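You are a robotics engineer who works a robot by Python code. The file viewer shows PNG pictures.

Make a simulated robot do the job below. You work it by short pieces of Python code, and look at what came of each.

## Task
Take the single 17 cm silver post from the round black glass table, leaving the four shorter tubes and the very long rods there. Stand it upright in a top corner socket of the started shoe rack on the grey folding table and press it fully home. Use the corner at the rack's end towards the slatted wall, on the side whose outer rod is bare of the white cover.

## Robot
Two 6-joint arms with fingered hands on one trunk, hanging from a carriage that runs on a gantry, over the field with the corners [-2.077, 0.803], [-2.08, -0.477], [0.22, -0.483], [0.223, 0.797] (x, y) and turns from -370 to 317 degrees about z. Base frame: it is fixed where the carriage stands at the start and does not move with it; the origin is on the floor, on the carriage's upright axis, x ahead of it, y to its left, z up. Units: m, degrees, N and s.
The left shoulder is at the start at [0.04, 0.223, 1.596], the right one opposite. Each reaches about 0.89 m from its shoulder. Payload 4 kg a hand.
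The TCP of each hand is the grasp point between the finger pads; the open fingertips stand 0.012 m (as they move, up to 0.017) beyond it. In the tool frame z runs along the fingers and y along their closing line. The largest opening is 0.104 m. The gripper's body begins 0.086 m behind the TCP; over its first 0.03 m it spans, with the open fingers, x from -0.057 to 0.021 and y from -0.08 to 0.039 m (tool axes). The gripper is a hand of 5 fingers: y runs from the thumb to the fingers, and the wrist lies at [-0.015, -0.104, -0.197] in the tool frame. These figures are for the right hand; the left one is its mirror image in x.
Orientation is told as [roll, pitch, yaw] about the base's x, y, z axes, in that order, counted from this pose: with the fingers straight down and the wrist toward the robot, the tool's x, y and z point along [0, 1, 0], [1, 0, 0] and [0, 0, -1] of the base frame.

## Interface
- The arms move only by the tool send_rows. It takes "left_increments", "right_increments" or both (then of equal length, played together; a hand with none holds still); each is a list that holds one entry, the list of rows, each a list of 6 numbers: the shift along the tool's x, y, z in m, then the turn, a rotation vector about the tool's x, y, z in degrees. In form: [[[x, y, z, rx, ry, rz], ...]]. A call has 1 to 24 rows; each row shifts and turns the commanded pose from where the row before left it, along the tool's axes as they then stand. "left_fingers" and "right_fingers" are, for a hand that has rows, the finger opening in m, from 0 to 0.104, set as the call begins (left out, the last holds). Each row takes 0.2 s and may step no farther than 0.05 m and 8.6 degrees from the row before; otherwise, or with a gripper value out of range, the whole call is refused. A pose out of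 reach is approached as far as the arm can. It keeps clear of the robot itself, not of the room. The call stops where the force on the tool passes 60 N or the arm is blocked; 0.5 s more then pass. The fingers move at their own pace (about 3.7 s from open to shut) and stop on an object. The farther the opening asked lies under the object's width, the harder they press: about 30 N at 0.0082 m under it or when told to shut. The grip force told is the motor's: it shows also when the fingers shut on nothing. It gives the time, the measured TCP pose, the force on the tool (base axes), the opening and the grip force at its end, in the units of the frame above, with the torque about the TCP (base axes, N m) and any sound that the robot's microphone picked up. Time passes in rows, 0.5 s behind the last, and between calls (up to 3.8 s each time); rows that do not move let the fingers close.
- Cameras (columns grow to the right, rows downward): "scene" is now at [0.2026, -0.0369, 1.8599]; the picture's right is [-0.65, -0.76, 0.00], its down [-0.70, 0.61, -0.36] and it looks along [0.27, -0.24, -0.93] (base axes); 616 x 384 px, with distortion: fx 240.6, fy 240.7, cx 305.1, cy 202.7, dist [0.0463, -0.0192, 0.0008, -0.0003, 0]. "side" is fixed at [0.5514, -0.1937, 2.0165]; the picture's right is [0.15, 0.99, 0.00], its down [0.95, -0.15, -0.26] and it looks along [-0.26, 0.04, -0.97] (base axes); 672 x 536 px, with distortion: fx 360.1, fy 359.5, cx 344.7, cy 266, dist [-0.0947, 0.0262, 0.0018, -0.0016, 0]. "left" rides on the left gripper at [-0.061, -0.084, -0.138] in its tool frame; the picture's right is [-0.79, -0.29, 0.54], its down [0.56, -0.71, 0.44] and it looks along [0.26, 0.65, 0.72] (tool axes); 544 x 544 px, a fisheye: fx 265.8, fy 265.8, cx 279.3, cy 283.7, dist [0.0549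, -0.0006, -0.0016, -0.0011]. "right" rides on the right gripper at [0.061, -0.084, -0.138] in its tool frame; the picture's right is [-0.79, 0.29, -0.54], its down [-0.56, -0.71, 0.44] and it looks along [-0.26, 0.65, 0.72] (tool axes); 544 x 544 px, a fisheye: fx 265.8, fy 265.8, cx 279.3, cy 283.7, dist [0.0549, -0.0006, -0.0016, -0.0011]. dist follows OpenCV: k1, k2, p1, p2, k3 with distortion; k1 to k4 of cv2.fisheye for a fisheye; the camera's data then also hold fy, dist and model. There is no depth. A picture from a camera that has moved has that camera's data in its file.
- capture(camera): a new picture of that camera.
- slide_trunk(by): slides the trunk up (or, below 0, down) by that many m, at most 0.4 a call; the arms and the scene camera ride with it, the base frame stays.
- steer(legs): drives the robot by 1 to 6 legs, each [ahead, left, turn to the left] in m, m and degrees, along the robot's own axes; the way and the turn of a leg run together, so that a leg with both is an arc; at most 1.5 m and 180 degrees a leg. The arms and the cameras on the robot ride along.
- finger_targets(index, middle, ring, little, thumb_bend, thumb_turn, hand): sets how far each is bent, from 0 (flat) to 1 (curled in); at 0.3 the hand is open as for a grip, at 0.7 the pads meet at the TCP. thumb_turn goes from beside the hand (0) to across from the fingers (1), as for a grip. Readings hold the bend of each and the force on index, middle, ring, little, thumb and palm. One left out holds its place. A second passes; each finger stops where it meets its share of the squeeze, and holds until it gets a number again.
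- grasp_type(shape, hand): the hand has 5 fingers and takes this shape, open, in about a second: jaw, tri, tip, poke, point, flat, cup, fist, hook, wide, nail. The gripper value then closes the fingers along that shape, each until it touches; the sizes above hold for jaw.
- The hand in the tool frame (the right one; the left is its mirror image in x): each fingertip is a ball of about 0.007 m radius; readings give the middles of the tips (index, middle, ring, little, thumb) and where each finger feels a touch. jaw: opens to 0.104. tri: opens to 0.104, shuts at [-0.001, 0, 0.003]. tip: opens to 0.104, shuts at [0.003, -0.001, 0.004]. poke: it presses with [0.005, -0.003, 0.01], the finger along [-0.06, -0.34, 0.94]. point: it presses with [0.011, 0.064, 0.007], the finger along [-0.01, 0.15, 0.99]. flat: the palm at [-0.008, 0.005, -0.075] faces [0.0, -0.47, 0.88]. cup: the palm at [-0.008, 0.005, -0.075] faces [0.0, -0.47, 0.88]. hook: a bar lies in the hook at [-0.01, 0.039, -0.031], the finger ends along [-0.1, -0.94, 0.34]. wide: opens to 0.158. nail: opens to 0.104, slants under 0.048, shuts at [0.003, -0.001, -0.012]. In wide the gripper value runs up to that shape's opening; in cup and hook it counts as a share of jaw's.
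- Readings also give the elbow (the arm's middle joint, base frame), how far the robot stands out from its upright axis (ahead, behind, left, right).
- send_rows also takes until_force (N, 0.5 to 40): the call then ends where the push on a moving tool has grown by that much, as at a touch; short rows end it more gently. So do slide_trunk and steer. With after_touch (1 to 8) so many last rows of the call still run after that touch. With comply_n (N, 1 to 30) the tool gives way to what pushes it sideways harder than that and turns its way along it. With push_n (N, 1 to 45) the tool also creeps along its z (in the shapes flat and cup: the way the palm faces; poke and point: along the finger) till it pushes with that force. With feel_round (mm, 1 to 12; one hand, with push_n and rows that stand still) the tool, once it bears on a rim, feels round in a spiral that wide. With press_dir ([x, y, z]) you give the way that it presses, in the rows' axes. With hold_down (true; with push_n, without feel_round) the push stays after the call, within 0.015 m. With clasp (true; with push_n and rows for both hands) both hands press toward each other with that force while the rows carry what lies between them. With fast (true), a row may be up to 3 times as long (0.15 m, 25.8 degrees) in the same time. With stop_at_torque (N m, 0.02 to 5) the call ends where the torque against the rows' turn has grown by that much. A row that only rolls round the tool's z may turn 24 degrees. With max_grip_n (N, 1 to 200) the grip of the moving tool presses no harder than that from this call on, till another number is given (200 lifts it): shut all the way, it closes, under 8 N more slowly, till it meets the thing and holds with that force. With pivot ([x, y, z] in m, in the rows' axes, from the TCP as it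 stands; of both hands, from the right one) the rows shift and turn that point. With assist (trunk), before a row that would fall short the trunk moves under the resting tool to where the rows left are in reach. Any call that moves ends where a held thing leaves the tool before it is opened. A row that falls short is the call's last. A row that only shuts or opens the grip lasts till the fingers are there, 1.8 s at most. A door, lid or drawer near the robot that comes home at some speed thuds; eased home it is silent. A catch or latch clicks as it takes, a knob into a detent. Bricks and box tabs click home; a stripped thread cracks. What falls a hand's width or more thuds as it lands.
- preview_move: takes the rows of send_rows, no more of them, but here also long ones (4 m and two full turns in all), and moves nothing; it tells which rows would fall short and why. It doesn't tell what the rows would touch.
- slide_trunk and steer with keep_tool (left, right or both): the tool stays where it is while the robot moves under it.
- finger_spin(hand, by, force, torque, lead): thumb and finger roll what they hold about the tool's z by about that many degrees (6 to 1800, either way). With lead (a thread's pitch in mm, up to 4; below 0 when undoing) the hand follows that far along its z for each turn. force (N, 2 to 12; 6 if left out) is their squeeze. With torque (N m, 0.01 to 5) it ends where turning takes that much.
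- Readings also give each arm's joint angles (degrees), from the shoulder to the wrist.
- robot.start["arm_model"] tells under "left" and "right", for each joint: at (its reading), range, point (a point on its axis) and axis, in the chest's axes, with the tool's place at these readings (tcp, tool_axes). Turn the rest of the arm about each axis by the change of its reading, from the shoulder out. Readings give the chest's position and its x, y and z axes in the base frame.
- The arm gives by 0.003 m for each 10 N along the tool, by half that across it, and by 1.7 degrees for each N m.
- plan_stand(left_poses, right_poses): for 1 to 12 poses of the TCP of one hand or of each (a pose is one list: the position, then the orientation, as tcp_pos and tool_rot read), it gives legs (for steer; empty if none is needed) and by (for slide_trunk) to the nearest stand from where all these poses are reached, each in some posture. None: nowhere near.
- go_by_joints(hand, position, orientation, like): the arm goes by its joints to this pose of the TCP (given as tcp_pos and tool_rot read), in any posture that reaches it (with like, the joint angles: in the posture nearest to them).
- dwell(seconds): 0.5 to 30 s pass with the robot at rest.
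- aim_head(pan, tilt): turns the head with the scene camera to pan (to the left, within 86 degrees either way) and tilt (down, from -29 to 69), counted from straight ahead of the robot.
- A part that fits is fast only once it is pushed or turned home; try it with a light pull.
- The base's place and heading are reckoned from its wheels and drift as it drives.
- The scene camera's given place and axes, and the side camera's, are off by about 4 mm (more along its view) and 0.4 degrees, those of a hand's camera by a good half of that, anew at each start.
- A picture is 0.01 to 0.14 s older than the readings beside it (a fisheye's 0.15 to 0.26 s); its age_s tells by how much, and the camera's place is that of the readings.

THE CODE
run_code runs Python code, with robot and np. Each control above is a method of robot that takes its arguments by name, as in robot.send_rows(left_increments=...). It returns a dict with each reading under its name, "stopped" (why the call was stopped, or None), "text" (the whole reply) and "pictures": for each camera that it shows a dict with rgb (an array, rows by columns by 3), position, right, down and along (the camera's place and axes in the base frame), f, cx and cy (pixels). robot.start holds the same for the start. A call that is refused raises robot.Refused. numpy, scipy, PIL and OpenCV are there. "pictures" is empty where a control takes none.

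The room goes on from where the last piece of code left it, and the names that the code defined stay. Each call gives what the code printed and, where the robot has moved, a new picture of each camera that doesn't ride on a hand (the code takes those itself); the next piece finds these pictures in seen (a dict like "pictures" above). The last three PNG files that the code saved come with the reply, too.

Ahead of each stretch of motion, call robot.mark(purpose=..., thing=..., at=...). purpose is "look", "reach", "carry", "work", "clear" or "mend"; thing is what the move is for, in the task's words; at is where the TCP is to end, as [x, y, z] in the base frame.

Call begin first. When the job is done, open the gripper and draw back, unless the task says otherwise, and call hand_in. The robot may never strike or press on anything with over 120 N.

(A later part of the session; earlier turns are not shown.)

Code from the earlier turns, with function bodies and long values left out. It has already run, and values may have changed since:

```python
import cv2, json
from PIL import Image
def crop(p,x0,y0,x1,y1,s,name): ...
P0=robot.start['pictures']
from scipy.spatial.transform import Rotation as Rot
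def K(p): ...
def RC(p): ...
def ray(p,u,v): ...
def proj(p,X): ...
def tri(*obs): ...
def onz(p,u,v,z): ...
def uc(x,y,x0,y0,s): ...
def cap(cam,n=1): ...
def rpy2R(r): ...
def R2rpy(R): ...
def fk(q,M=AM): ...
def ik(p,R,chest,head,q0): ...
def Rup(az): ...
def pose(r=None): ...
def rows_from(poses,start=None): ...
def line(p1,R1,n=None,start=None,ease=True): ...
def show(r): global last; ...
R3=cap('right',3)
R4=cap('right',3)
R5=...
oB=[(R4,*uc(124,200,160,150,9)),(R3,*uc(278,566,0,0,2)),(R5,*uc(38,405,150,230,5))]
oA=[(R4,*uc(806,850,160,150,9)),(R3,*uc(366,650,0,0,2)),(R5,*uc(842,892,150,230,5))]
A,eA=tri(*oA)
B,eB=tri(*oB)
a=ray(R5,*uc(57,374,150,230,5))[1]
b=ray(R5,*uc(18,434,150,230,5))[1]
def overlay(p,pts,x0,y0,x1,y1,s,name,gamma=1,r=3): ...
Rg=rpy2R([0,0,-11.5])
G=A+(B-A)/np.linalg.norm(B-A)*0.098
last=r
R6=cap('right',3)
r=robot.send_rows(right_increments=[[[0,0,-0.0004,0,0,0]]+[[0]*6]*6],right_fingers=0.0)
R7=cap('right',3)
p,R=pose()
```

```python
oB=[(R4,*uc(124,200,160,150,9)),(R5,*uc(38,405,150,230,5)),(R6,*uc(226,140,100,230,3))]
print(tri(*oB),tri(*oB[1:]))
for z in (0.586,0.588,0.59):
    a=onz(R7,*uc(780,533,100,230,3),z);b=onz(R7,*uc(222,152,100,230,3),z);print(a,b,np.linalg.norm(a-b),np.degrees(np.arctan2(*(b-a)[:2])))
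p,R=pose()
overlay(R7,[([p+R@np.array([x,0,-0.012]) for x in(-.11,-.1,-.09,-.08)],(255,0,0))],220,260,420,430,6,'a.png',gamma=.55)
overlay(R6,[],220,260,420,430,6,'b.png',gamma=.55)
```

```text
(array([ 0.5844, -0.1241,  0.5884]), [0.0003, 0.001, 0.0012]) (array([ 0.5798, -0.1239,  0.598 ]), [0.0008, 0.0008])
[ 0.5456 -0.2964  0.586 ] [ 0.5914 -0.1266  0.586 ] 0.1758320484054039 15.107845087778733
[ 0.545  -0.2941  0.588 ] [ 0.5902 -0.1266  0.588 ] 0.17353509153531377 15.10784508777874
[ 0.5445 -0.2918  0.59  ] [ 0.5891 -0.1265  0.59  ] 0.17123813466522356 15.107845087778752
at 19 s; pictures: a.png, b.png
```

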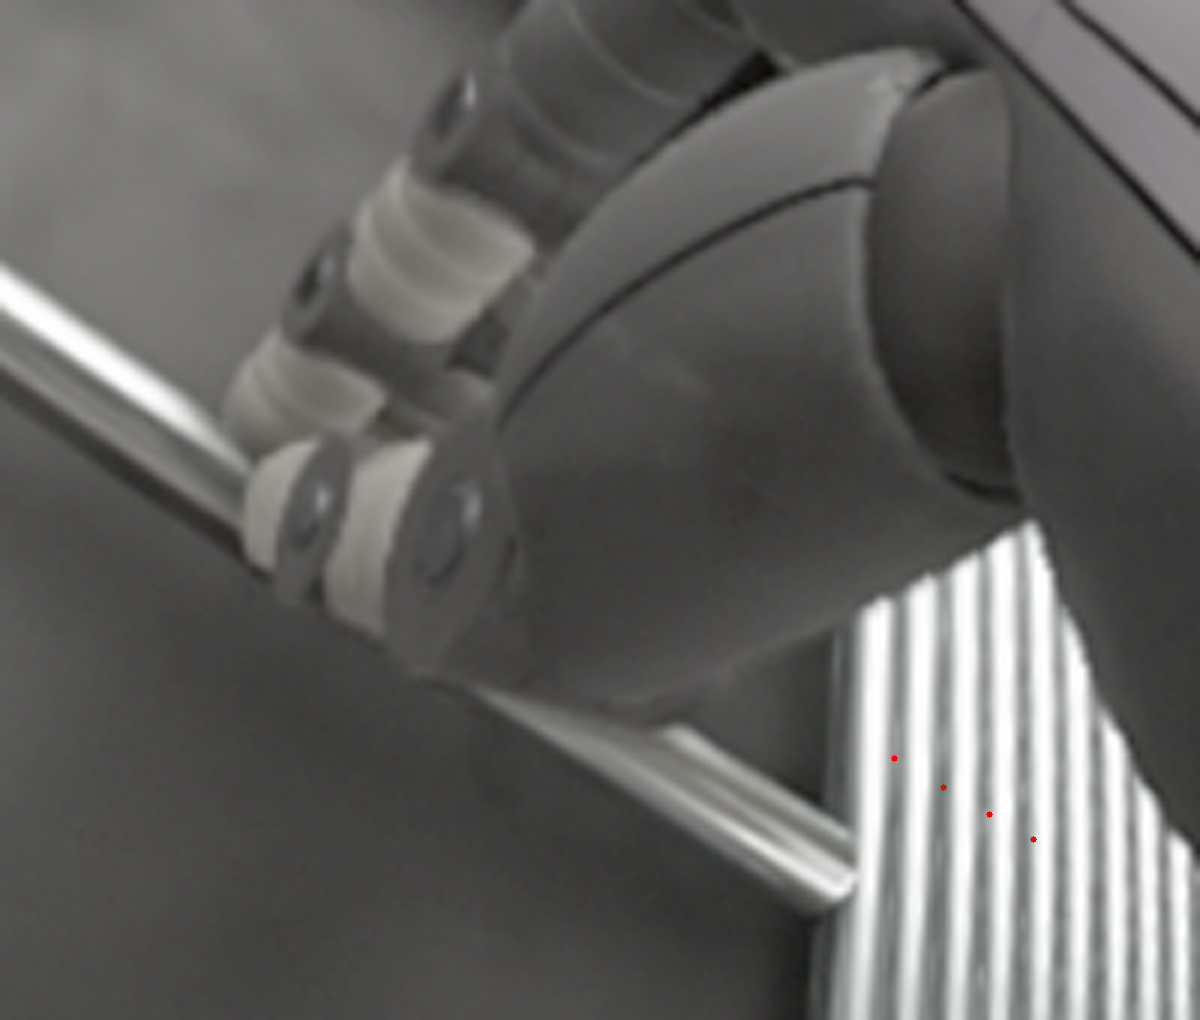

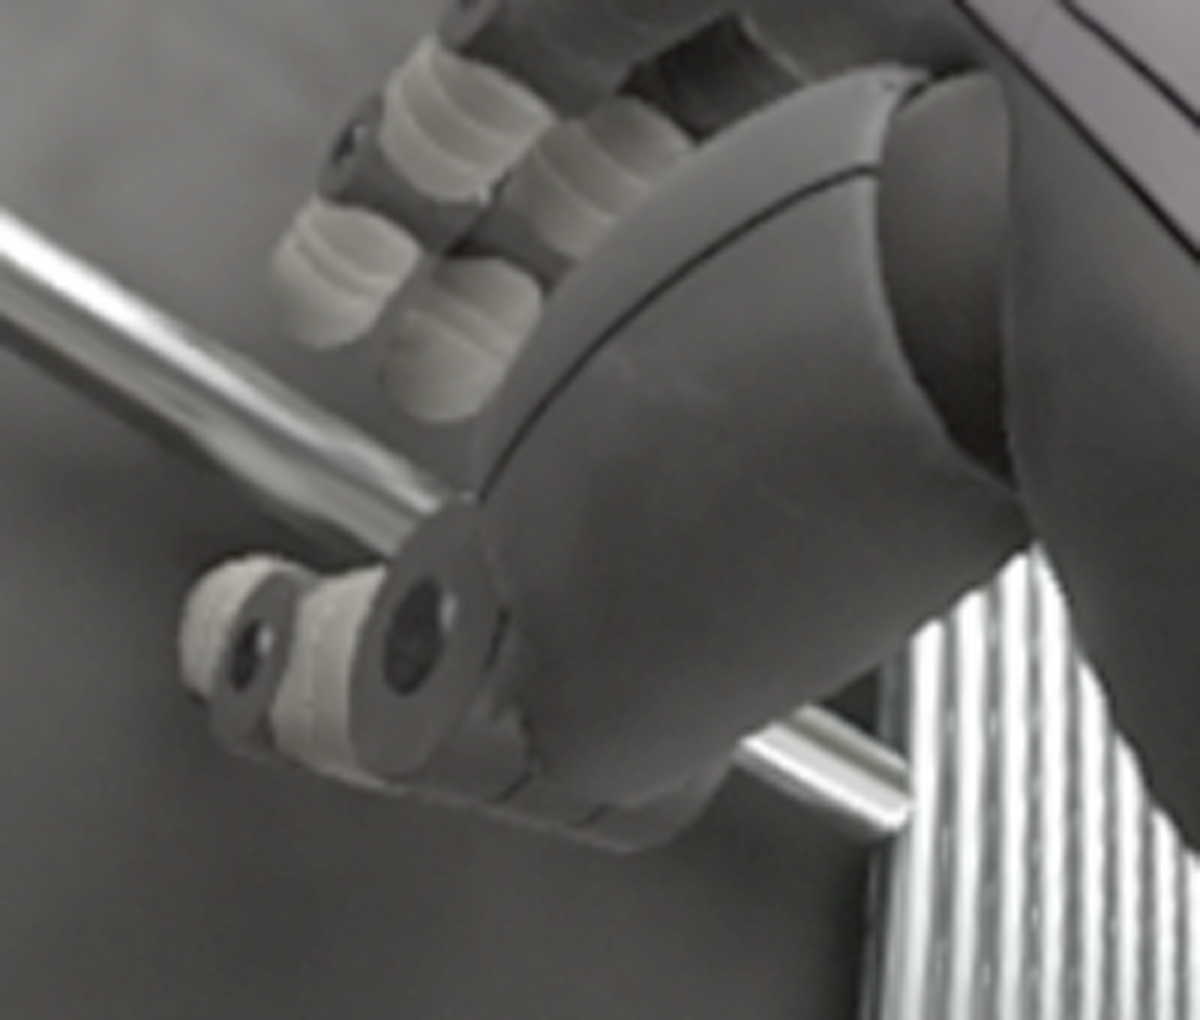

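```python
robot.mark(purpose='mend',thing='17 cm silver post',at=[0.568,-0.205,0.585])
Rg=rpy2R([0,0,-15.1]);p,R=pose()
ps=[(p+[0,0,.005],R)]+line([0.568,-0.205,0.625],Rg,n=3,start=(p+[0,0,.005],R))
last=robot.send_rows(right_increments=[rows_from(ps)])
show(robot.grasp_type(shape='nail',hand='right'))
R8=cap('right',3);overlay(R8,[],100,230,420,450,3,'a.png',gamma=.7)
```

```text
stopped None
  time_s 22.4
  right_tcp_pos [0.5668, -0.2033, 0.6223]
  right_tool_rot [0.0, 0.3, -15.0]
  right_ft_force [0.3, 0.3, 0.7]
  right_ft_torque [0.04, -0.02, 0.01]
  right_width 0.0967
  right_grasp_force 0.1
  right_shape nail
  right_bend [0.32, 0.91, 0.94, 0.95, 0.34, 0.98]
  right_finger forces [0.2, 0.0, 0.0, 0.1, 0.1, 0.0]
  right_fingertips [[0.0117, 0.0547, 0.0041], [-0.0097, -0.0061, -0.0439], [-0.0264, -0.0076, -0.0543], [-0.0413, -0.0113, -0.06], [-0.0003, -0.0554, 0.0032]]
  right_joint angles [15.4, 5.6, 0.0, 68.3, -4.9, -48.2, 17.2]
  right_elbow [0.1592, -0.1176, 0.8765]
  robot x, y, heading [0.0031, 0.1376, 0.1]
  chest position [-0.0002, 0.1408, 1.1966]
at 23 s; pictures: scene, side, a.png
```

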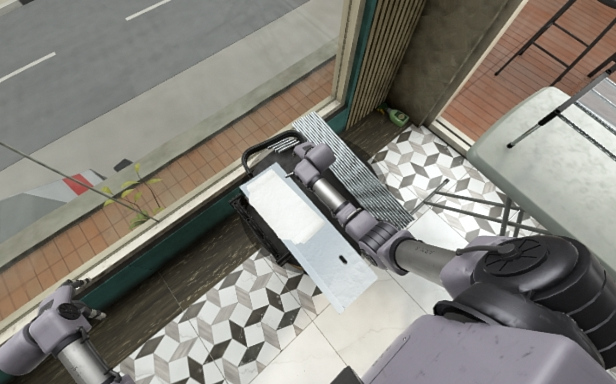

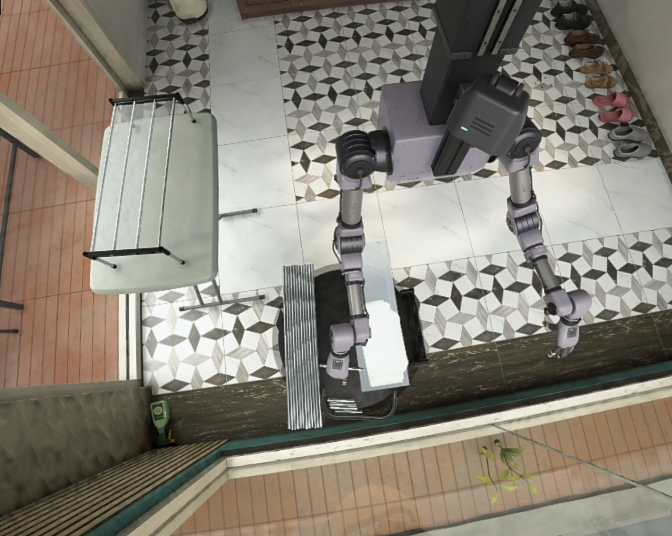

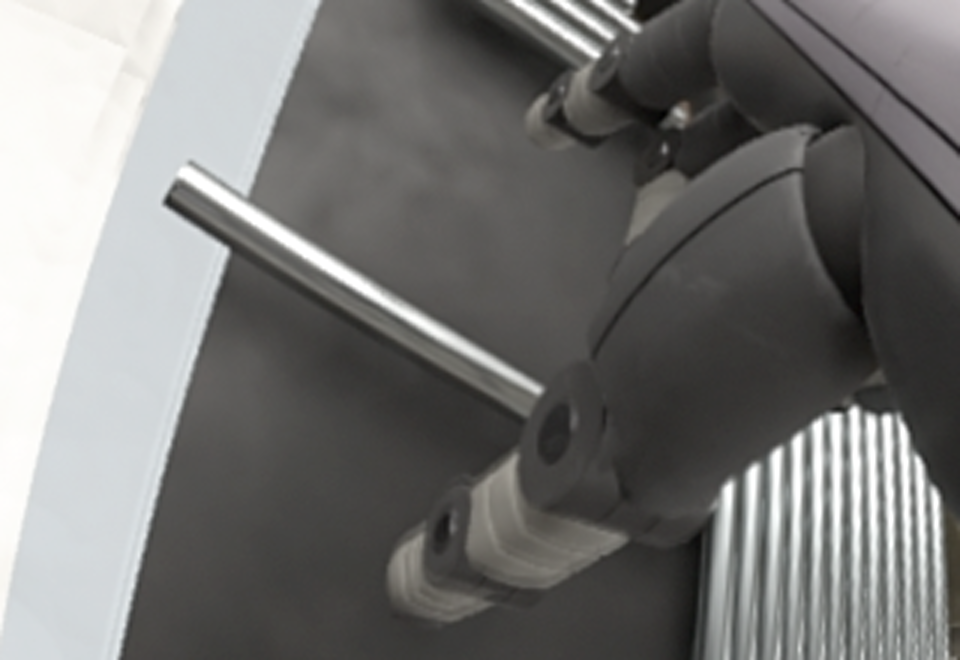

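```python
b=onz(R8,*uc(177,182,100,230,3),0.588);m=onz(R8,*uc(535,407,100,230,3),0.5875);d=(b-m)/np.linalg.norm(b-m)
print(b,m,np.degrees(np.arctan2(d[0],d[1])))
yaw=-np.degrees(np.arctan2(d[0],d[1]));Rg=rpy2R([0,0,yaw])
G=b-d*0.077;T=G-Rg@np.array([0.003,-0.001,0]);print(G,T)
r=robot.send_rows(right_increments=[rows_from(line([T[0],T[1],0.602],Rg,n=10))],right_fingers=0.024);show(r)
R9=cap('right',3);p,R=pose()
overlay(R9,[([p+R@np.array(t) for t in last['right_fingertips']],(0,255,0)),([b,G,b-d*.17],(0,0,255))],100,230,420,450,3,'a.png',gamma=.6)
```

```text
[ 0.5894 -0.1279  0.588 ] [ 0.5619 -0.2313  0.5875] 14.92071355337652
[ 0.5696 -0.2023  0.5876] [ 0.5698 -0.2055  0.5876]
stopped None
  time_s 25.4
  right_tcp_pos [0.5701, -0.2055, 0.6043]
  right_tool_rot [-0.1, -0.1, -14.9]
  right_ft_force [0.6, -1.0, 0.1]
  right_ft_torque [-0.01, -0.01, 0.02]
  right_width 0.0233
  right_grasp_force 0.1
  right_shape nail
  right_bend [0.72, 0.93, 0.95, 0.96, 0.5, 1.0]
  right_finger forces [0.0, 0.0, 0.0, 0.0, 0.0, 0.0]
  right_fingertips [[0.0079, 0.0177, -0.0116], [-0.0108, -0.005, -0.0469], [-0.0257, -0.0081, -0.0546], [-0.0417, -0.0092, -0.0622], [-0.0003, -0.0202, -0.0128]]
  right_joint angles [16.7, 5.4, 0.0, 62.6, -5.8, -43.5, 17.8]
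  right_elbow [0.1647, -0.1152, 0.8766]
  robot x, y, heading [0.0031, 0.1376, 0.1]
  chest position [-0.0002, 0.1408, 1.1966]
at 25 s; pictures: scene, side, a.png
```

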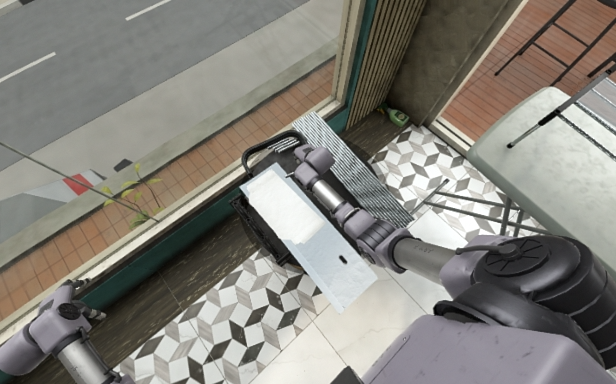

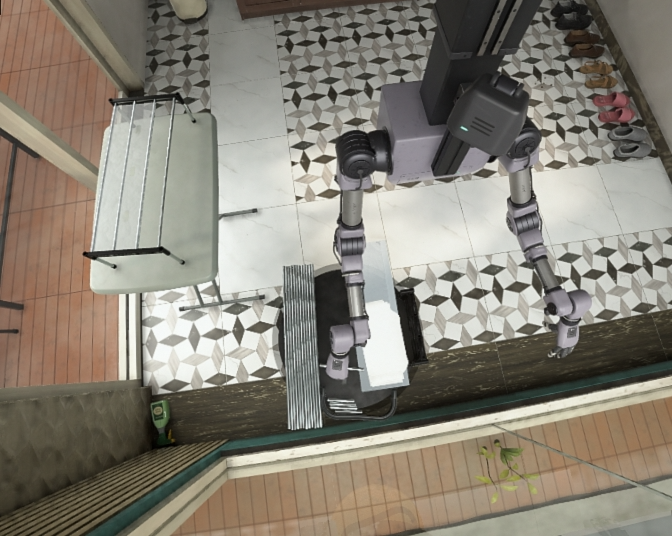

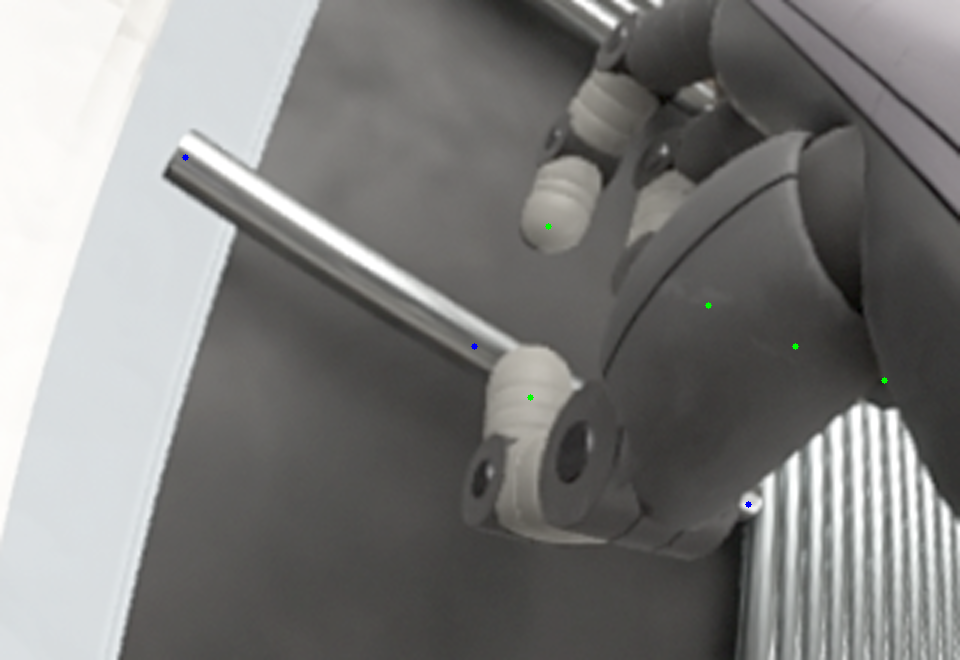

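```python
r=robot.send_rows(right_increments=[[[0,0,0.005,0,0,0]]*4+[[0,0,0.0015,0,0,0]]*10],until_force=3.0);show(r)
R10=cap('right',3);p,R=pose()
overlay(R10,[([p+R@np.array(t) for t in last['right_fingertips']],(0,255,0)),([b,G,b-d*.17],(0,0,255))],100,230,420,450,3,'a.png',gamma=.6)
```

```text
stopped stopped in row 13 (right hand): the force on the tool changed by as much as was asked; the commanded pose now lies on the row's line, as far along as the tool got
  time_s 28.4
  right_tcp_pos [0.5701, -0.2052, 0.5743]
  right_tool_rot [-0.1, -0.1, -14.9]
  right_ft_force [0.7, 0.4, -0.1]
  right_ft_torque [-0.03, -0.01, 0.02]
  right_width 0.0246
  right_grasp_force 0.1
  right_shape nail
  right_bend [0.71, 0.93, 0.95, 0.96, 0.5, 1.0]
  right_finger forces [0.1, 0.0, 0.0, 0.0, 0.1, 0.0]
  right_fingertips [[0.0079, 0.0177, -0.0116], [-0.0108, -0.005, -0.0469], [-0.0257, -0.0081, -0.0546], [-0.0425, -0.0089, -0.0607], [0.001, -0.0201, -0.0135]]
  right_joint angles [19.0, 5.1, 0.0, 53.1, -7.1, -36.4, 19.1]
  right_elbow [0.1805, -0.1127, 0.8837]
  robot x, y, heading [0.0031, 0.1376, 0.1]
  chest position [-0.0002, 0.1408, 1.1966]
at 28 s; pictures: scene, side, a.png
```

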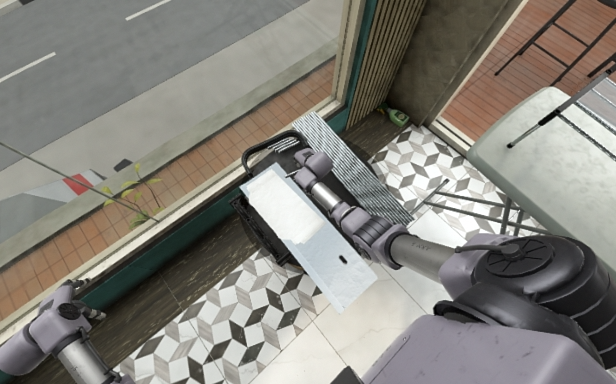

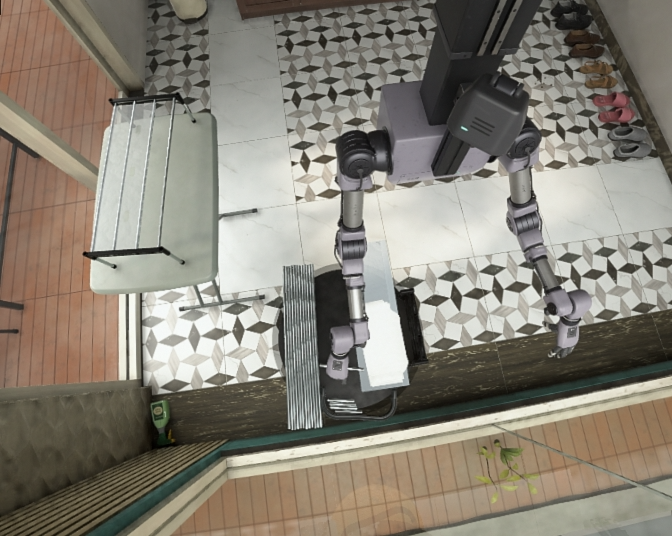

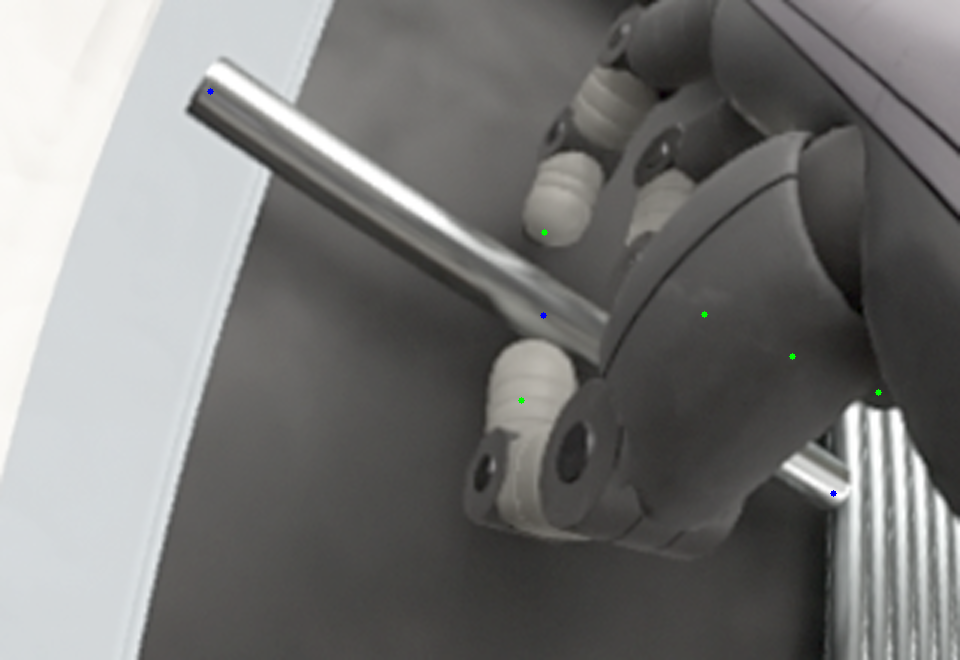

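```python
r=robot.send_rows(right_increments=[[[0]*6]*9],right_fingers=0.0,max_grip_n=6,push_n=3);show(r)
R11=cap('right',3);p,R=pose()
overlay(R11,[([p+R@np.array(t) for t in last['right_fingertips']],(0,255,0)),([b,G,b-d*.17],(0,0,255))],100,230,420,450,3,'a.png',gamma=.6)
```

```text
stopped None
  time_s 31.3
  right_tcp_pos [0.5701, -0.2049, 0.5738]
  right_tool_rot [-0.1, -0.2, -14.9]
  right_ft_force [1.9, -0.1, 2.2]
  right_mean force [0.38, 0.29, 2.97]
  right_ft_torque [0.01, -0.05, -0.02]
  right_width 0.0083
  right_grasp_force 5.4
  right_shape nail
  right_bend [0.74, 1.0, 1.0, 1.0, 0.5, 1.0]
  right_finger forces [7.2, 0.0, 0.0, 0.1, 5.8, 0.0]
  right_fingertips [[0.0067, 0.0084, -0.012], [-0.0093, -0.0016, -0.0577], [-0.0268, -0.0045, -0.0657], [-0.0438, -0.0069, -0.07], [-0.0004, -0.013, -0.0139]]
  right_touch [[0.0061, 0.0048, -0.0107], None, None, None, [0.0019, -0.0081, -0.0128]]
  right_joint angles [19.0, 5.1, 0.0, 53.1, -7.3, -36.2, 19.2]
  right_elbow [0.1814, -0.112, 0.8779]
  robot x, y, heading [0.0031, 0.1376, 0.1]
  chest position [0.0, 0.1407, 1.1966]
at 31 s; pictures: scene, side, a.png
```

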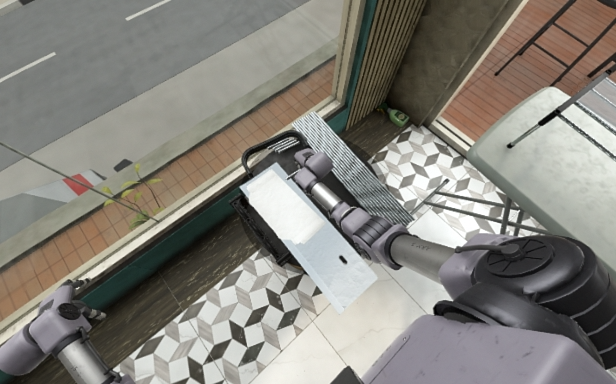

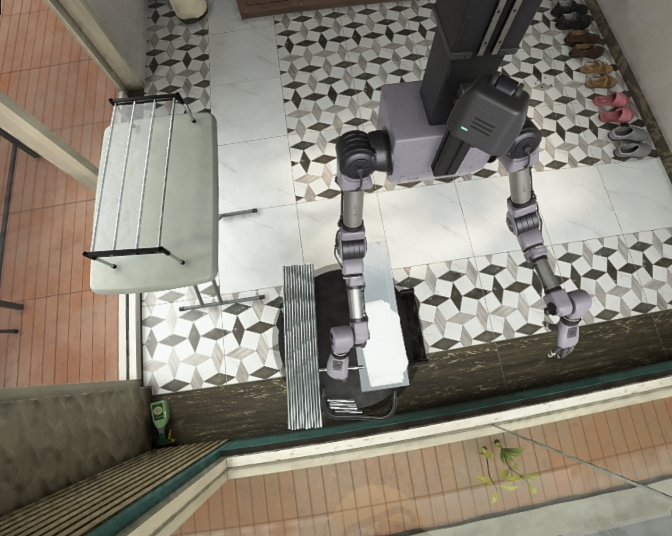

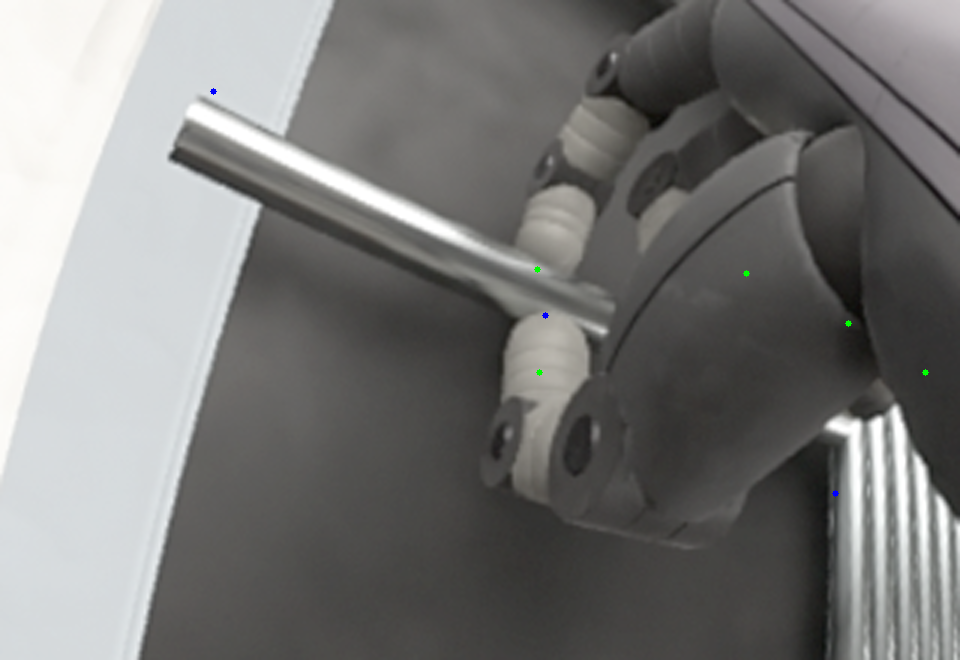

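```python
robot.mark(purpose='carry',thing='17 cm silver post',at=[0.11,-0.73,1.03])
r=robot.send_rows(right_increments=[[[0,0,-0.004,0,0,0]]+[[0,0,-0.008,0,0,0]]*4+[[0,0,-0.016,0,0,0]]*5+[[0,0,-0.008,0,0,0]]]);show(r)
R12=cap('right',3);C12=cap('scene',3);S12=cap('side',3);L12=cap('left',2);p,R=pose()
overlay(R12,[([p+R@np.array(t) for t in last['right_fingertips']],(0,255,0))],100,230,420,450,3,'a.png',gamma=.6)
crop(C12,260,115,370,200,9,'b.png');crop(S12,300,320,390,410,10,'c.png')
```

```text
stopped None
  time_s 33.9
  right_tcp_pos [0.5693, -0.2039, 0.6952]
  right_tool_rot [-0.2, -0.1, -14.9]
  right_ft_force [-0.1, -0.5, 0.3]
  right_ft_torque [0.01, -0.01, -0.02]
  right_width 0.0081
  right_grasp_force 6.5
  right_shape nail
  right_bend [0.74, 1.0, 1.0, 1.0, 0.5, 1.0]
  right_finger forces [4.9, 0.0, 0.0, 0.1, 4.8, 0.0]
  right_fingertips [[0.0067, 0.0084, -0.012], [-0.0093, -0.0016, -0.0577], [-0.0268, -0.0045, -0.0657], [-0.0438, -0.0069, -0.07], [0.0001, -0.0128, -0.0133]]
  right_touch [[0.0057, 0.0035, -0.0111], None, None, None, [0.0015, -0.0077, -0.0127]]
  right_joint angles [14.8, 6.6, 0.0, 82.5, -3.4, -61.5, 15.8]
  right_elbow [0.1564, -0.1227, 0.8713]
  robot x, y, heading [0.0031, 0.1376, 0.1]
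  chest position [-0.0002, 0.1408, 1.1966]
at 34 s; pictures: scene, side, a.png, b.png, c.png
```

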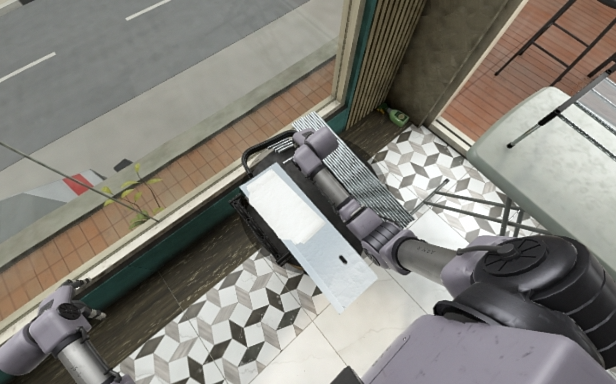

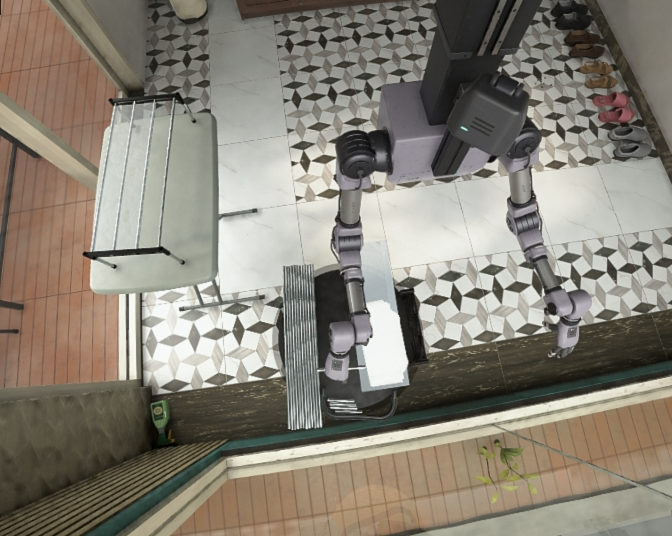

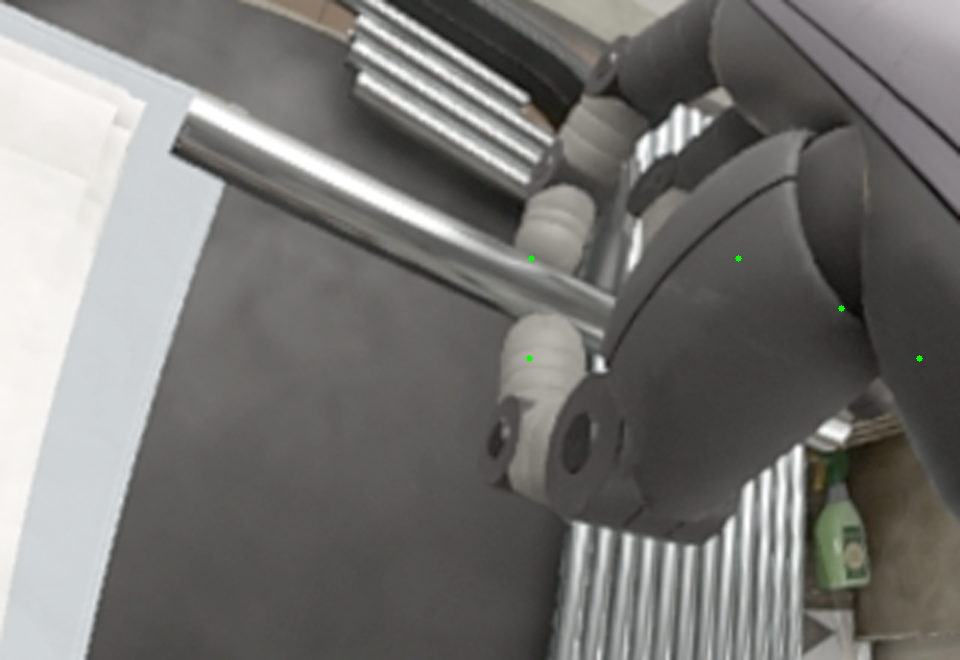

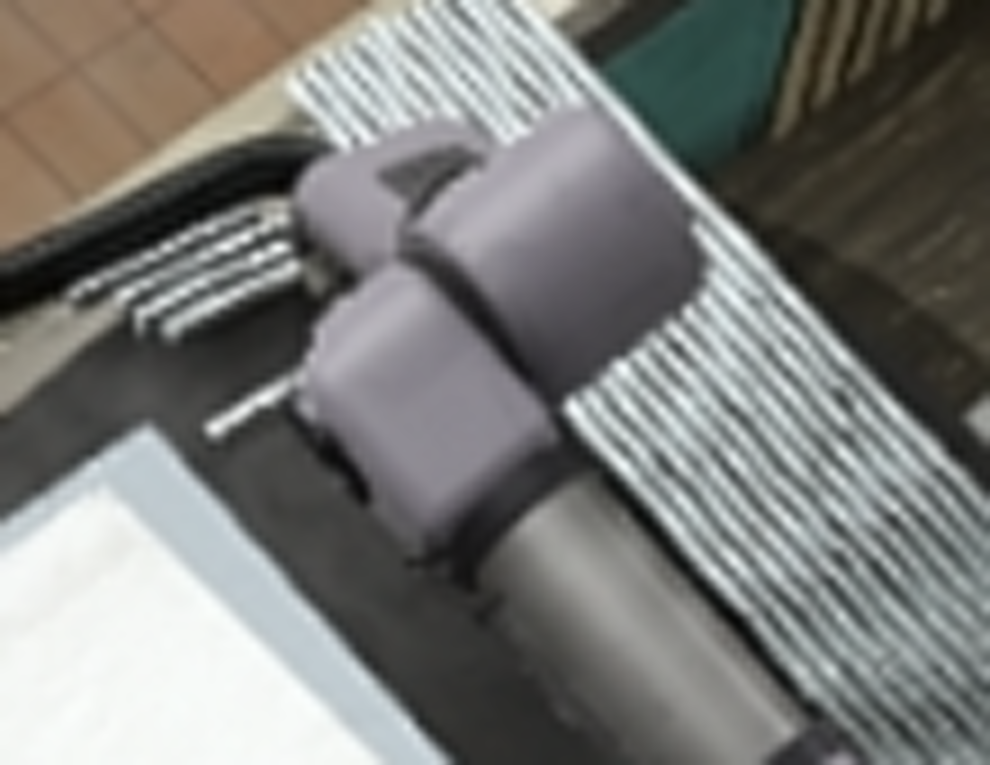

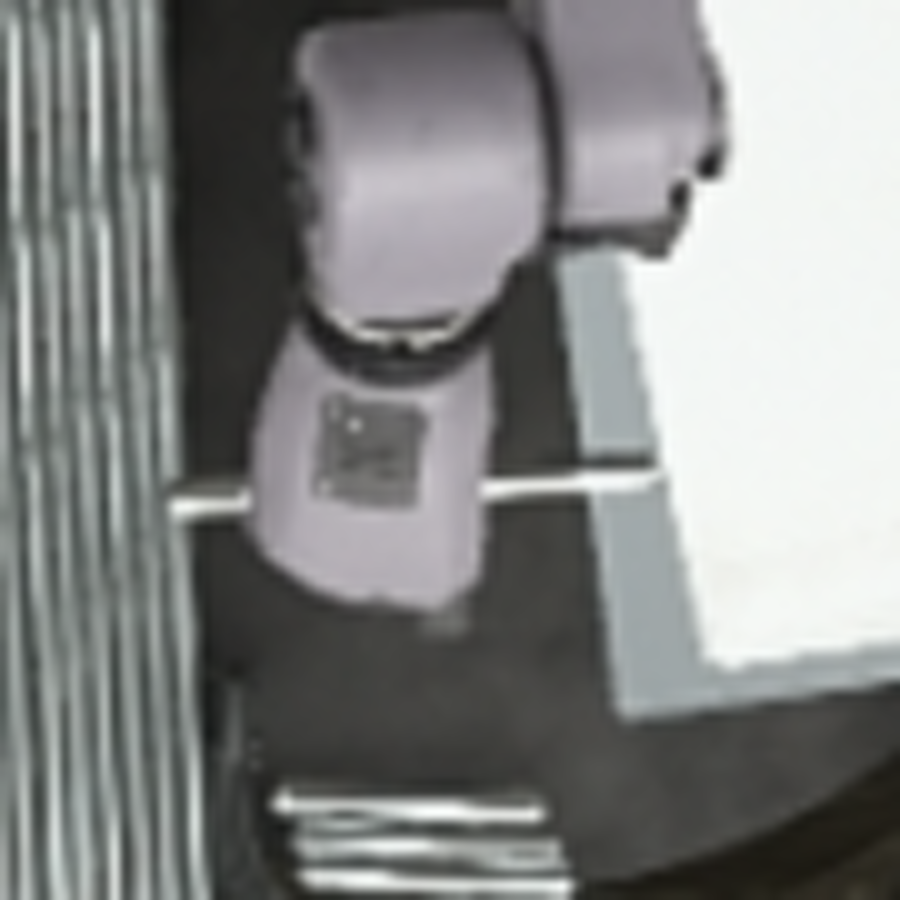

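```python
def camtool(pic,r):
    p,R=pose(r);return R.T@(pic['position']-p),R.T@RC(pic)
print(camtool(R12,last)[0],camtool(P0['right'],robot.start)[0]);print(camtool(R12,last)[1],camtool(P0['right'],robot.start)[1])
ct=(camtool(R12,last)[0]+camtool(P0['right'],robot.start)[0]+2*np.array([.061,-.084,-.138]))/4
cR=Rot.from_matrix([camtool(R12,last)[1],camtool(P0['right'],robot.start)[1]]).mean().as_matrix()
def intool(pic):
    q=dict(pic);q['position']=ct;q['right'],q['down'],q['along']=cR.T;return q
T12=intool(R12)
top=ray(T12,*uc(184,122,100,230,3));mid=ray(T12,*uc(545,292,100,230,3))
c=np.array([0.0035,-0.002,-0.0125]);cm=mid[0]+mid[1]*((c-mid[0])@mid[1]);print(cm)
for s in np.arange(0.13,0.16,0.005):
    t=top[0]+top[1]*s;u=(t-cm)/np.linalg.norm(t-cm);print(s,t,u,np.linalg.norm(t-cm),(proj(T12,t-u*.17)[0]-[100,230])*3)
a=ray(T12,*uc(197,93,100,230,3))[1];b_=ray(T12,*uc(170,151,100,230,3))[1];print('ang dia',np.linalg.norm(a-b_))
a=ray(R10,*uc(222,58,100,230,3))[1];b_=ray(R10,*uc(186,109,100,230,3))[1];print('dia',np.linalg.norm(a-b_)*np.linalg.norm(b-R10['position']))
overlay(T12,[([np.array(t) for t in last['right_fingertips']],(0,255,0))],240,270,420,410,6,'a.png',gamma=.6)
ut=np.array([np.cos(.175),-np.sin(.175),0])
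def Rpost(az,u):
    return Rup(az)@Rot.align_vectors([[1,0,0]],[u])[0].as_matrix()
for bx,by,head in ((-0.03,0.0,-60),(-0.03,0.0,-75),(-0.03,-0.05,-75),(0,-0.05,-90),(-0.1,0,-60)):
  for cz in (1.33,1.396):
    for az in (10,0,-15):
        q,e,pts=ik([0.12,-0.73,1.0],Rpost(az,ut),np.array([bx,by,cz]),head,[25,10,0,80,70,-40,20])
        print(bx,by,head,cz,az,q.round(0),round(e,3),'elbow',pts[3].round(2),'wrist',pts[5].round(2))
```

```text
[ 0.0588 -0.0835 -0.1394] [ 0.0606 -0.0825 -0.1399]
[[-0.7876 -0.5599 -0.2571]
 [ 0.2898 -0.705   0.6473]
 [-0.5437  0.4353  0.7175]] [[-0.7877 -0.5592 -0.2584]
 [ 0.2898 -0.7066  0.6455]
 [-0.5436  0.4336  0.7187]]
[ 0.004   0.001  -0.0143]
0.13 [ 0.0772 -0.0192 -0.0271] [ 0.9507 -0.2621 -0.1657] 0.07705013808305082 [790.2034 396.882 ]
0.135 [ 0.0779 -0.0167 -0.0228] [ 0.9664 -0.2318 -0.1108] 0.0764662457854734 [807.8115 404.1464]
0.14 [ 0.0785 -0.0143 -0.0185] [ 0.9782 -0.2001 -0.0548] 0.07620662510852752 [824.8719 411.1453]
0.14500000000000002 [ 0.0792 -0.0118 -0.0142] [ 0.9859 -0.1675  0.0016] 0.07627458735607087 [841.054  417.7477]
0.15000000000000002 [ 0.0798 -0.0093 -0.0099] [ 0.9892 -0.1344  0.0577] 0.07666926139103021 [856.0206 423.8228]
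0.15500000000000003 [ 0.0805 -0.0069 -0.0056] [ 0.9885 -0.1012  0.1127] 0.07738564859296163 [869.4433 429.2455]
ang dia 0.07686512622013593
dia 0.011303172273736064
-0.03 0.0 -60 1.33 10 [ 30.  17.   0.  66.  88. -42.  24.] 0.0 elbow [-0.19 -0.36  1.06] wrist [-0.09 -0.66  1.  ]
-0.03 0.0 -60 1.33 0 [ 23.  13.   0.  76.  72. -31.  39.] 0.0 elbow [-0.19 -0.32  1.03] wrist [-0.08 -0.62  1.  ]
-0.03 0.0 -60 1.33 -15 [ 19.   3.   0.  81.  33. -18.  68.] 0.0 elbow [-0.15 -0.28  1.01] wrist [-0.04 -0.58  1.  ]
-0.03 0.0 -60 1.396 10 [ 36.  16.   0.  42. 105. -45.   0.] 0.0 elbow [-0.18 -0.38  1.15] wrist [-0.09 -0.66  1.  ]
-0.03 0.0 -60 1.396 0 [ 27.  14.   0.  60.  95. -30.  13.] 0.0 elbow [-0.18 -0.34  1.11] wrist [-0.08 -0.62  1.  ]
-0.03 0.0 -60 1.396 -15 [ 20.   5.   0.  70.  62. -12.  40.] 0.0 elbow [-0.16 -0.29  1.08] wrist [-0.04 -0.58  1.  ]
-0.03 0.0 -75 1.33 10 [ 53.   1.   0.  27.  91. -49.   0.] 0.0 elbow [-0.16 -0.38  1.15] wrist [-0.09 -0.66  1.  ]
-0.03 0.0 -75 1.33 0 [ 39.  -3.   0.  54.  74. -38.  20.] 0.0 elbow [-0.16 -0.32  1.08] wrist [-0.08 -0.62  1.  ]
-0.03 0.0 -75 1.33 -15 [ 30. -11.   0.  65.  49. -22.  40.] 0.0 elbow [-0.12 -0.27  1.05] wrist [-0.04 -0.58  1.  ]
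-0.03 0.0 -75 1.396 10 [ 51.   1.   0.  22.  96. -47.  -8.] 0.028 elbow [-0.17 -0.37  1.2 ] wrist [-0.09 -0.63  1.02]
-0.03 0.0 -75 1.396 0 [ 49.  -0.   0.  22. 103. -39. -14.] 0.008 elbow [-0.16 -0.37  1.19] wrist [-0.08 -0.62  1.01]
-0.03 0.0 -75 1.396 -15 [ 35.  -6.   0.  49.  86. -19.   5.] 0.0 elbow [-0.14 -0.3   1.13] wrist [-0.04 -0.58  1.  ]
-0.03 -0.05 -75 1.33 10 [ 34.  -2.   0.  62.  75. -49.  22.] 0.0 elbow [-0.17 -0.35  1.06] wrist [-0.09 -0.66  1.  ]
-0.03 -0.05 -75 1.33 0 [ 27.  -6.   0.  72.  63. -40.  31.] 0.0 elbow [-0.15 -0.31  1.04] wrist [-0.08 -0.62  1.  ]
-0.03 -0.05 -75 1.33 -15 [ 21. -15.   0.  78.  39. -26.  46.] 0.0 elbow [-0.11 -0.27  1.03] wrist [-0.04 -0.58  1.  ]
-0.03 -0.05 -75 1.396 10 [ 41.  -0.   0.  37.  92. -48.  -3.] 0.0 elbow [-0.17 -0.39  1.16] wrist [-0.09 -0.66  1.  ]
-0.03 -0.05 -75 1.396 0 [ 31.  -4.   0.  56.  82. -36.  10.] 0.0 elbow [-0.16 -0.33  1.12] wrist [-0.08 -0.62  1.  ]
-0.03 -0.05 -75 1.396 -15 [ 22. -11.   0.  67.  63. -20.  24.] 0.0 elbow [-0.13 -0.28  1.1 ] wrist [-0.04 -0.58  1.  ]
0 -0.05 -90 1.33 10 [ 55. -12.   0.  22.  85. -52.  -3.] 0.002 elbow [-0.15 -0.38  1.16] wrist [-0.09 -0.66  1.  ]
0 -0.05 -90 1.33 0 [ 38. -16.   0.  52.  68. -44.  16.] 0.0 elbow [-0.13 -0.32  1.09] wrist [-0.08 -0.62  1.  ]
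0 -0.05 -90 1.33 -15 [ 28. -23.   0.  64.  51. -31.  27.] 0.002 elbow [-0.09 -0.27  1.07] wrist [-0.04 -0.58  1.  ]
0 -0.05 -90 1.396 10 [ 50. -11.   0.  22.  87. -49.  -8.] 0.031 elbow [-0.15 -0.37  1.2 ] wrist [-0.09 -0.63  1.03]
0 -0.05 -90 1.396 0 [ 49. -12.   0.  22.  93. -41. -13.] 0.009 elbow [-0.15 -0.36  1.2 ] wrist [-0.08 -0.62  1.01]
0 -0.05 -90 1.396 -15 [ 33. -18.   0.  47.  78. -26.   2.] 0.0 elbow [-0.12 -0.29  1.14] wrist [-0.04 -0.58  1.  ]
-0.1 0 -60 1.33 10 [ 36.   9.   0.  58.  83. -40.  22.] 0.0 elbow [-0.21 -0.37  1.07] wrist [-0.09 -0.66  1.  ]
-0.1 0 -60 1.33 0 [ 30.   5.   0.  68.  66. -29.  36.] 0.0 elbow [-0.2  -0.33  1.05] wrist [-0.08 -0.62  1.  ]
-0.1 0 -60 1.33 -15 [ 25.  -5.   0.  71.  26. -14.  68.] 0.0 elbow [-0.16 -0.28  1.03] wrist [-0.04 -0.58  1.  ]
-0.1 0 -60 1.396 10 [ 48.  10.   0.  22. 108. -44. -13.] 0.004 elbow [-0.19 -0.41  1.19] wrist [-0.09 -0.66  1.01]
-0.1 0 -60 1.396 0 [ 34.   7.   0.  49.  95. -28.   5.] 0.0 elbow [-0.2  -0.36  1.13] wrist [-0.08 -0.62  1.  ]
-0.1 0 -60 1.396 -15 [27. -1.  0. 61. 64. -9. 33.] 0.0 elbow [-0.18 -0.3   1.1 ] wrist [-0.04 -0.58  1.  ]
at 34 s; pictures: a.png
```

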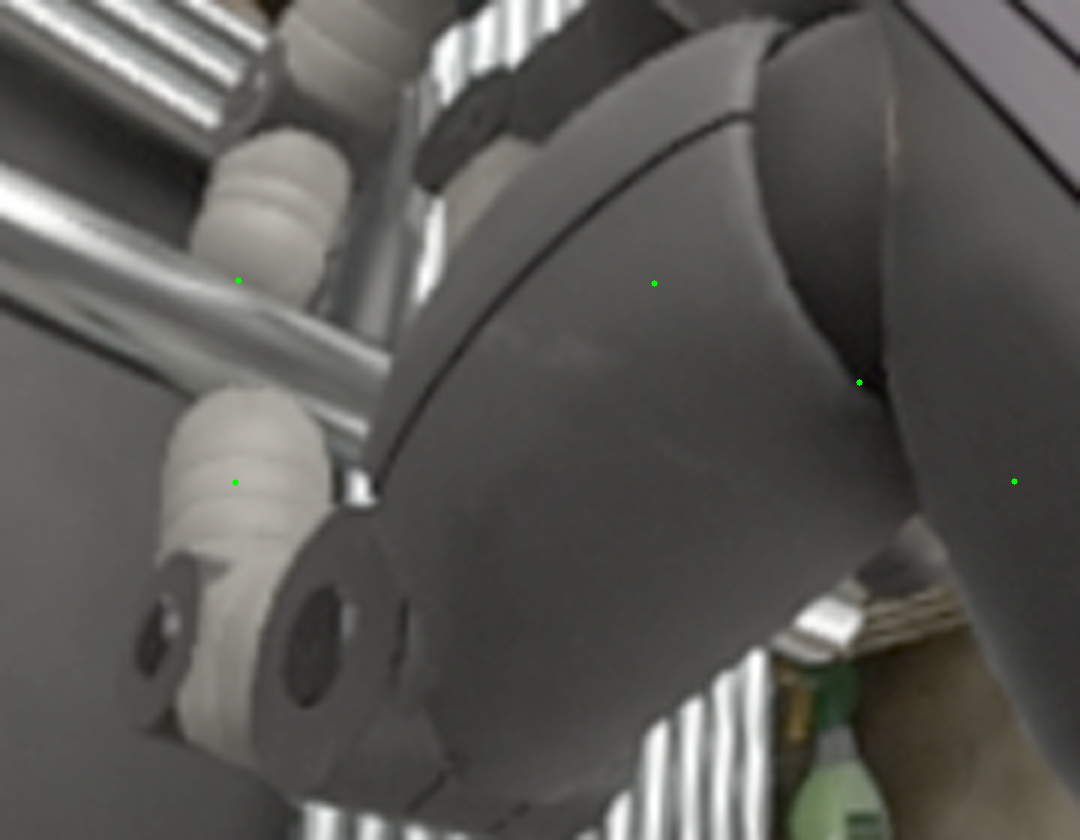

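```python
ut=np.array([0.988,-0.155,0.0]);ut/=np.linalg.norm(ut);lowt=np.array([0.079,-0.0118,-0.014])-ut*.17
SK=np.array([0.1105,-0.732,0.922])
Rf=Rpost(5,ut);pf=SK+[-0.035,0,0.06]-Rf@lowt
Rh=Rot.from_euler('z',60,degrees=True).as_matrix()
p1=np.array([0,0.14,0])+Rh@(pf-np.array([-0.03,-0.01,0]));R1=Rh@Rf;print(pf,p1)
robot.mark(purpose='carry',thing='17 cm silver post',at=[round(float(v),3) for v in SK-Rf@lowt])
r=robot.slide_trunk(by=0.16);last=r;print(r['stopped'],r['right_tcp_pos'],r['right_width'])
ps=line(p1,R1,n=18);q=last['right_joint angles']
for a,b_ in ps[2::3]:
    q,e,_=ik(a,b_,np.array(last['chest position']),0,q);print(q.round(0),round(e,4))
rows=rows_from(ps);pv=robot.preview_move(right_increments=[rows])['text'];print(pv)
if 'fall short' not in pv and not r['stopped']:
    show(robot.send_rows(right_increments=[rows]))
R13=cap('right',3);C13=cap('scene',3);S13=cap('side',3);r13=last
overlay(intool(R13),[([lowt,lowt+ut*.17],(255,0,0))],100,230,420,450,3,'a.png',gamma=.6)
```

```text
[ 0.0894 -0.7302  1.0721] [ 0.6834 -0.1167  1.0721]
None [0.5687, -0.2037, 0.8561] 0.0081
[ 15.   9.   0.  86.   7. -63.  19.] 0.0
[ 17.  14.   0.  89.  23. -63.  26.] 0.0
[ 18.  19.   0.  89.  41. -57.  35.] 0.0
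[ 19.  21.   0.  88.  56. -49.  41.] 0.0
[ 20.  20.   0.  86.  68. -41.  43.] 0.0
[ 21.  19.   0.  84.  75. -37.  43.] 0.0
every row is in reach
right fingertips at the last pose, as now bent (base frame): [[0.688, -0.132, 1.078], [0.656, -0.168, 1.063], [0.649, -0.174, 1.047], [0.642, -0.175, 1.031], [0.667, -0.124, 1.075]]
stopped None
  time_s 40.4
  right_tcp_pos [0.6851, -0.1169, 1.0732]
  right_tool_rot [90.1, 8.7, -25.0]
  right_ft_force [-0.2, 0.0, -0.5]
  right_ft_torque [0.03, 0.02, 0.01]
  right_width 0.0089
  right_grasp_force 5.3
  right_shape nail
  right_bend [0.74, 1.0, 1.0, 1.0, 0.5, 1.0]
  right_finger forces [5.5, 0.0, 0.0, 0.0, 5.5, 0.0]
  right_fingertips [[0.0067, 0.0084, -0.012], [-0.0093, -0.0016, -0.0577], [-0.0268, -0.0045, -0.0657], [-0.0438, -0.0069, -0.07], [0.0006, -0.0131, -0.0136]]
  right_touch [[0.0058, 0.0043, -0.0127], None, None, None, [0.0023, -0.0072, -0.0137]]
  right_joint angles [21.7, 19.4, 0.0, 84.3, 75.5, -36.9, 43.3]
  right_elbow [0.1874, -0.1969, 1.0645]
  robot x, y, heading [0.0031, 0.1376, 0.1]
  chest position [0.0001, 0.1408, 1.356]
at 40 s; pictures: scene, side, a.png
```

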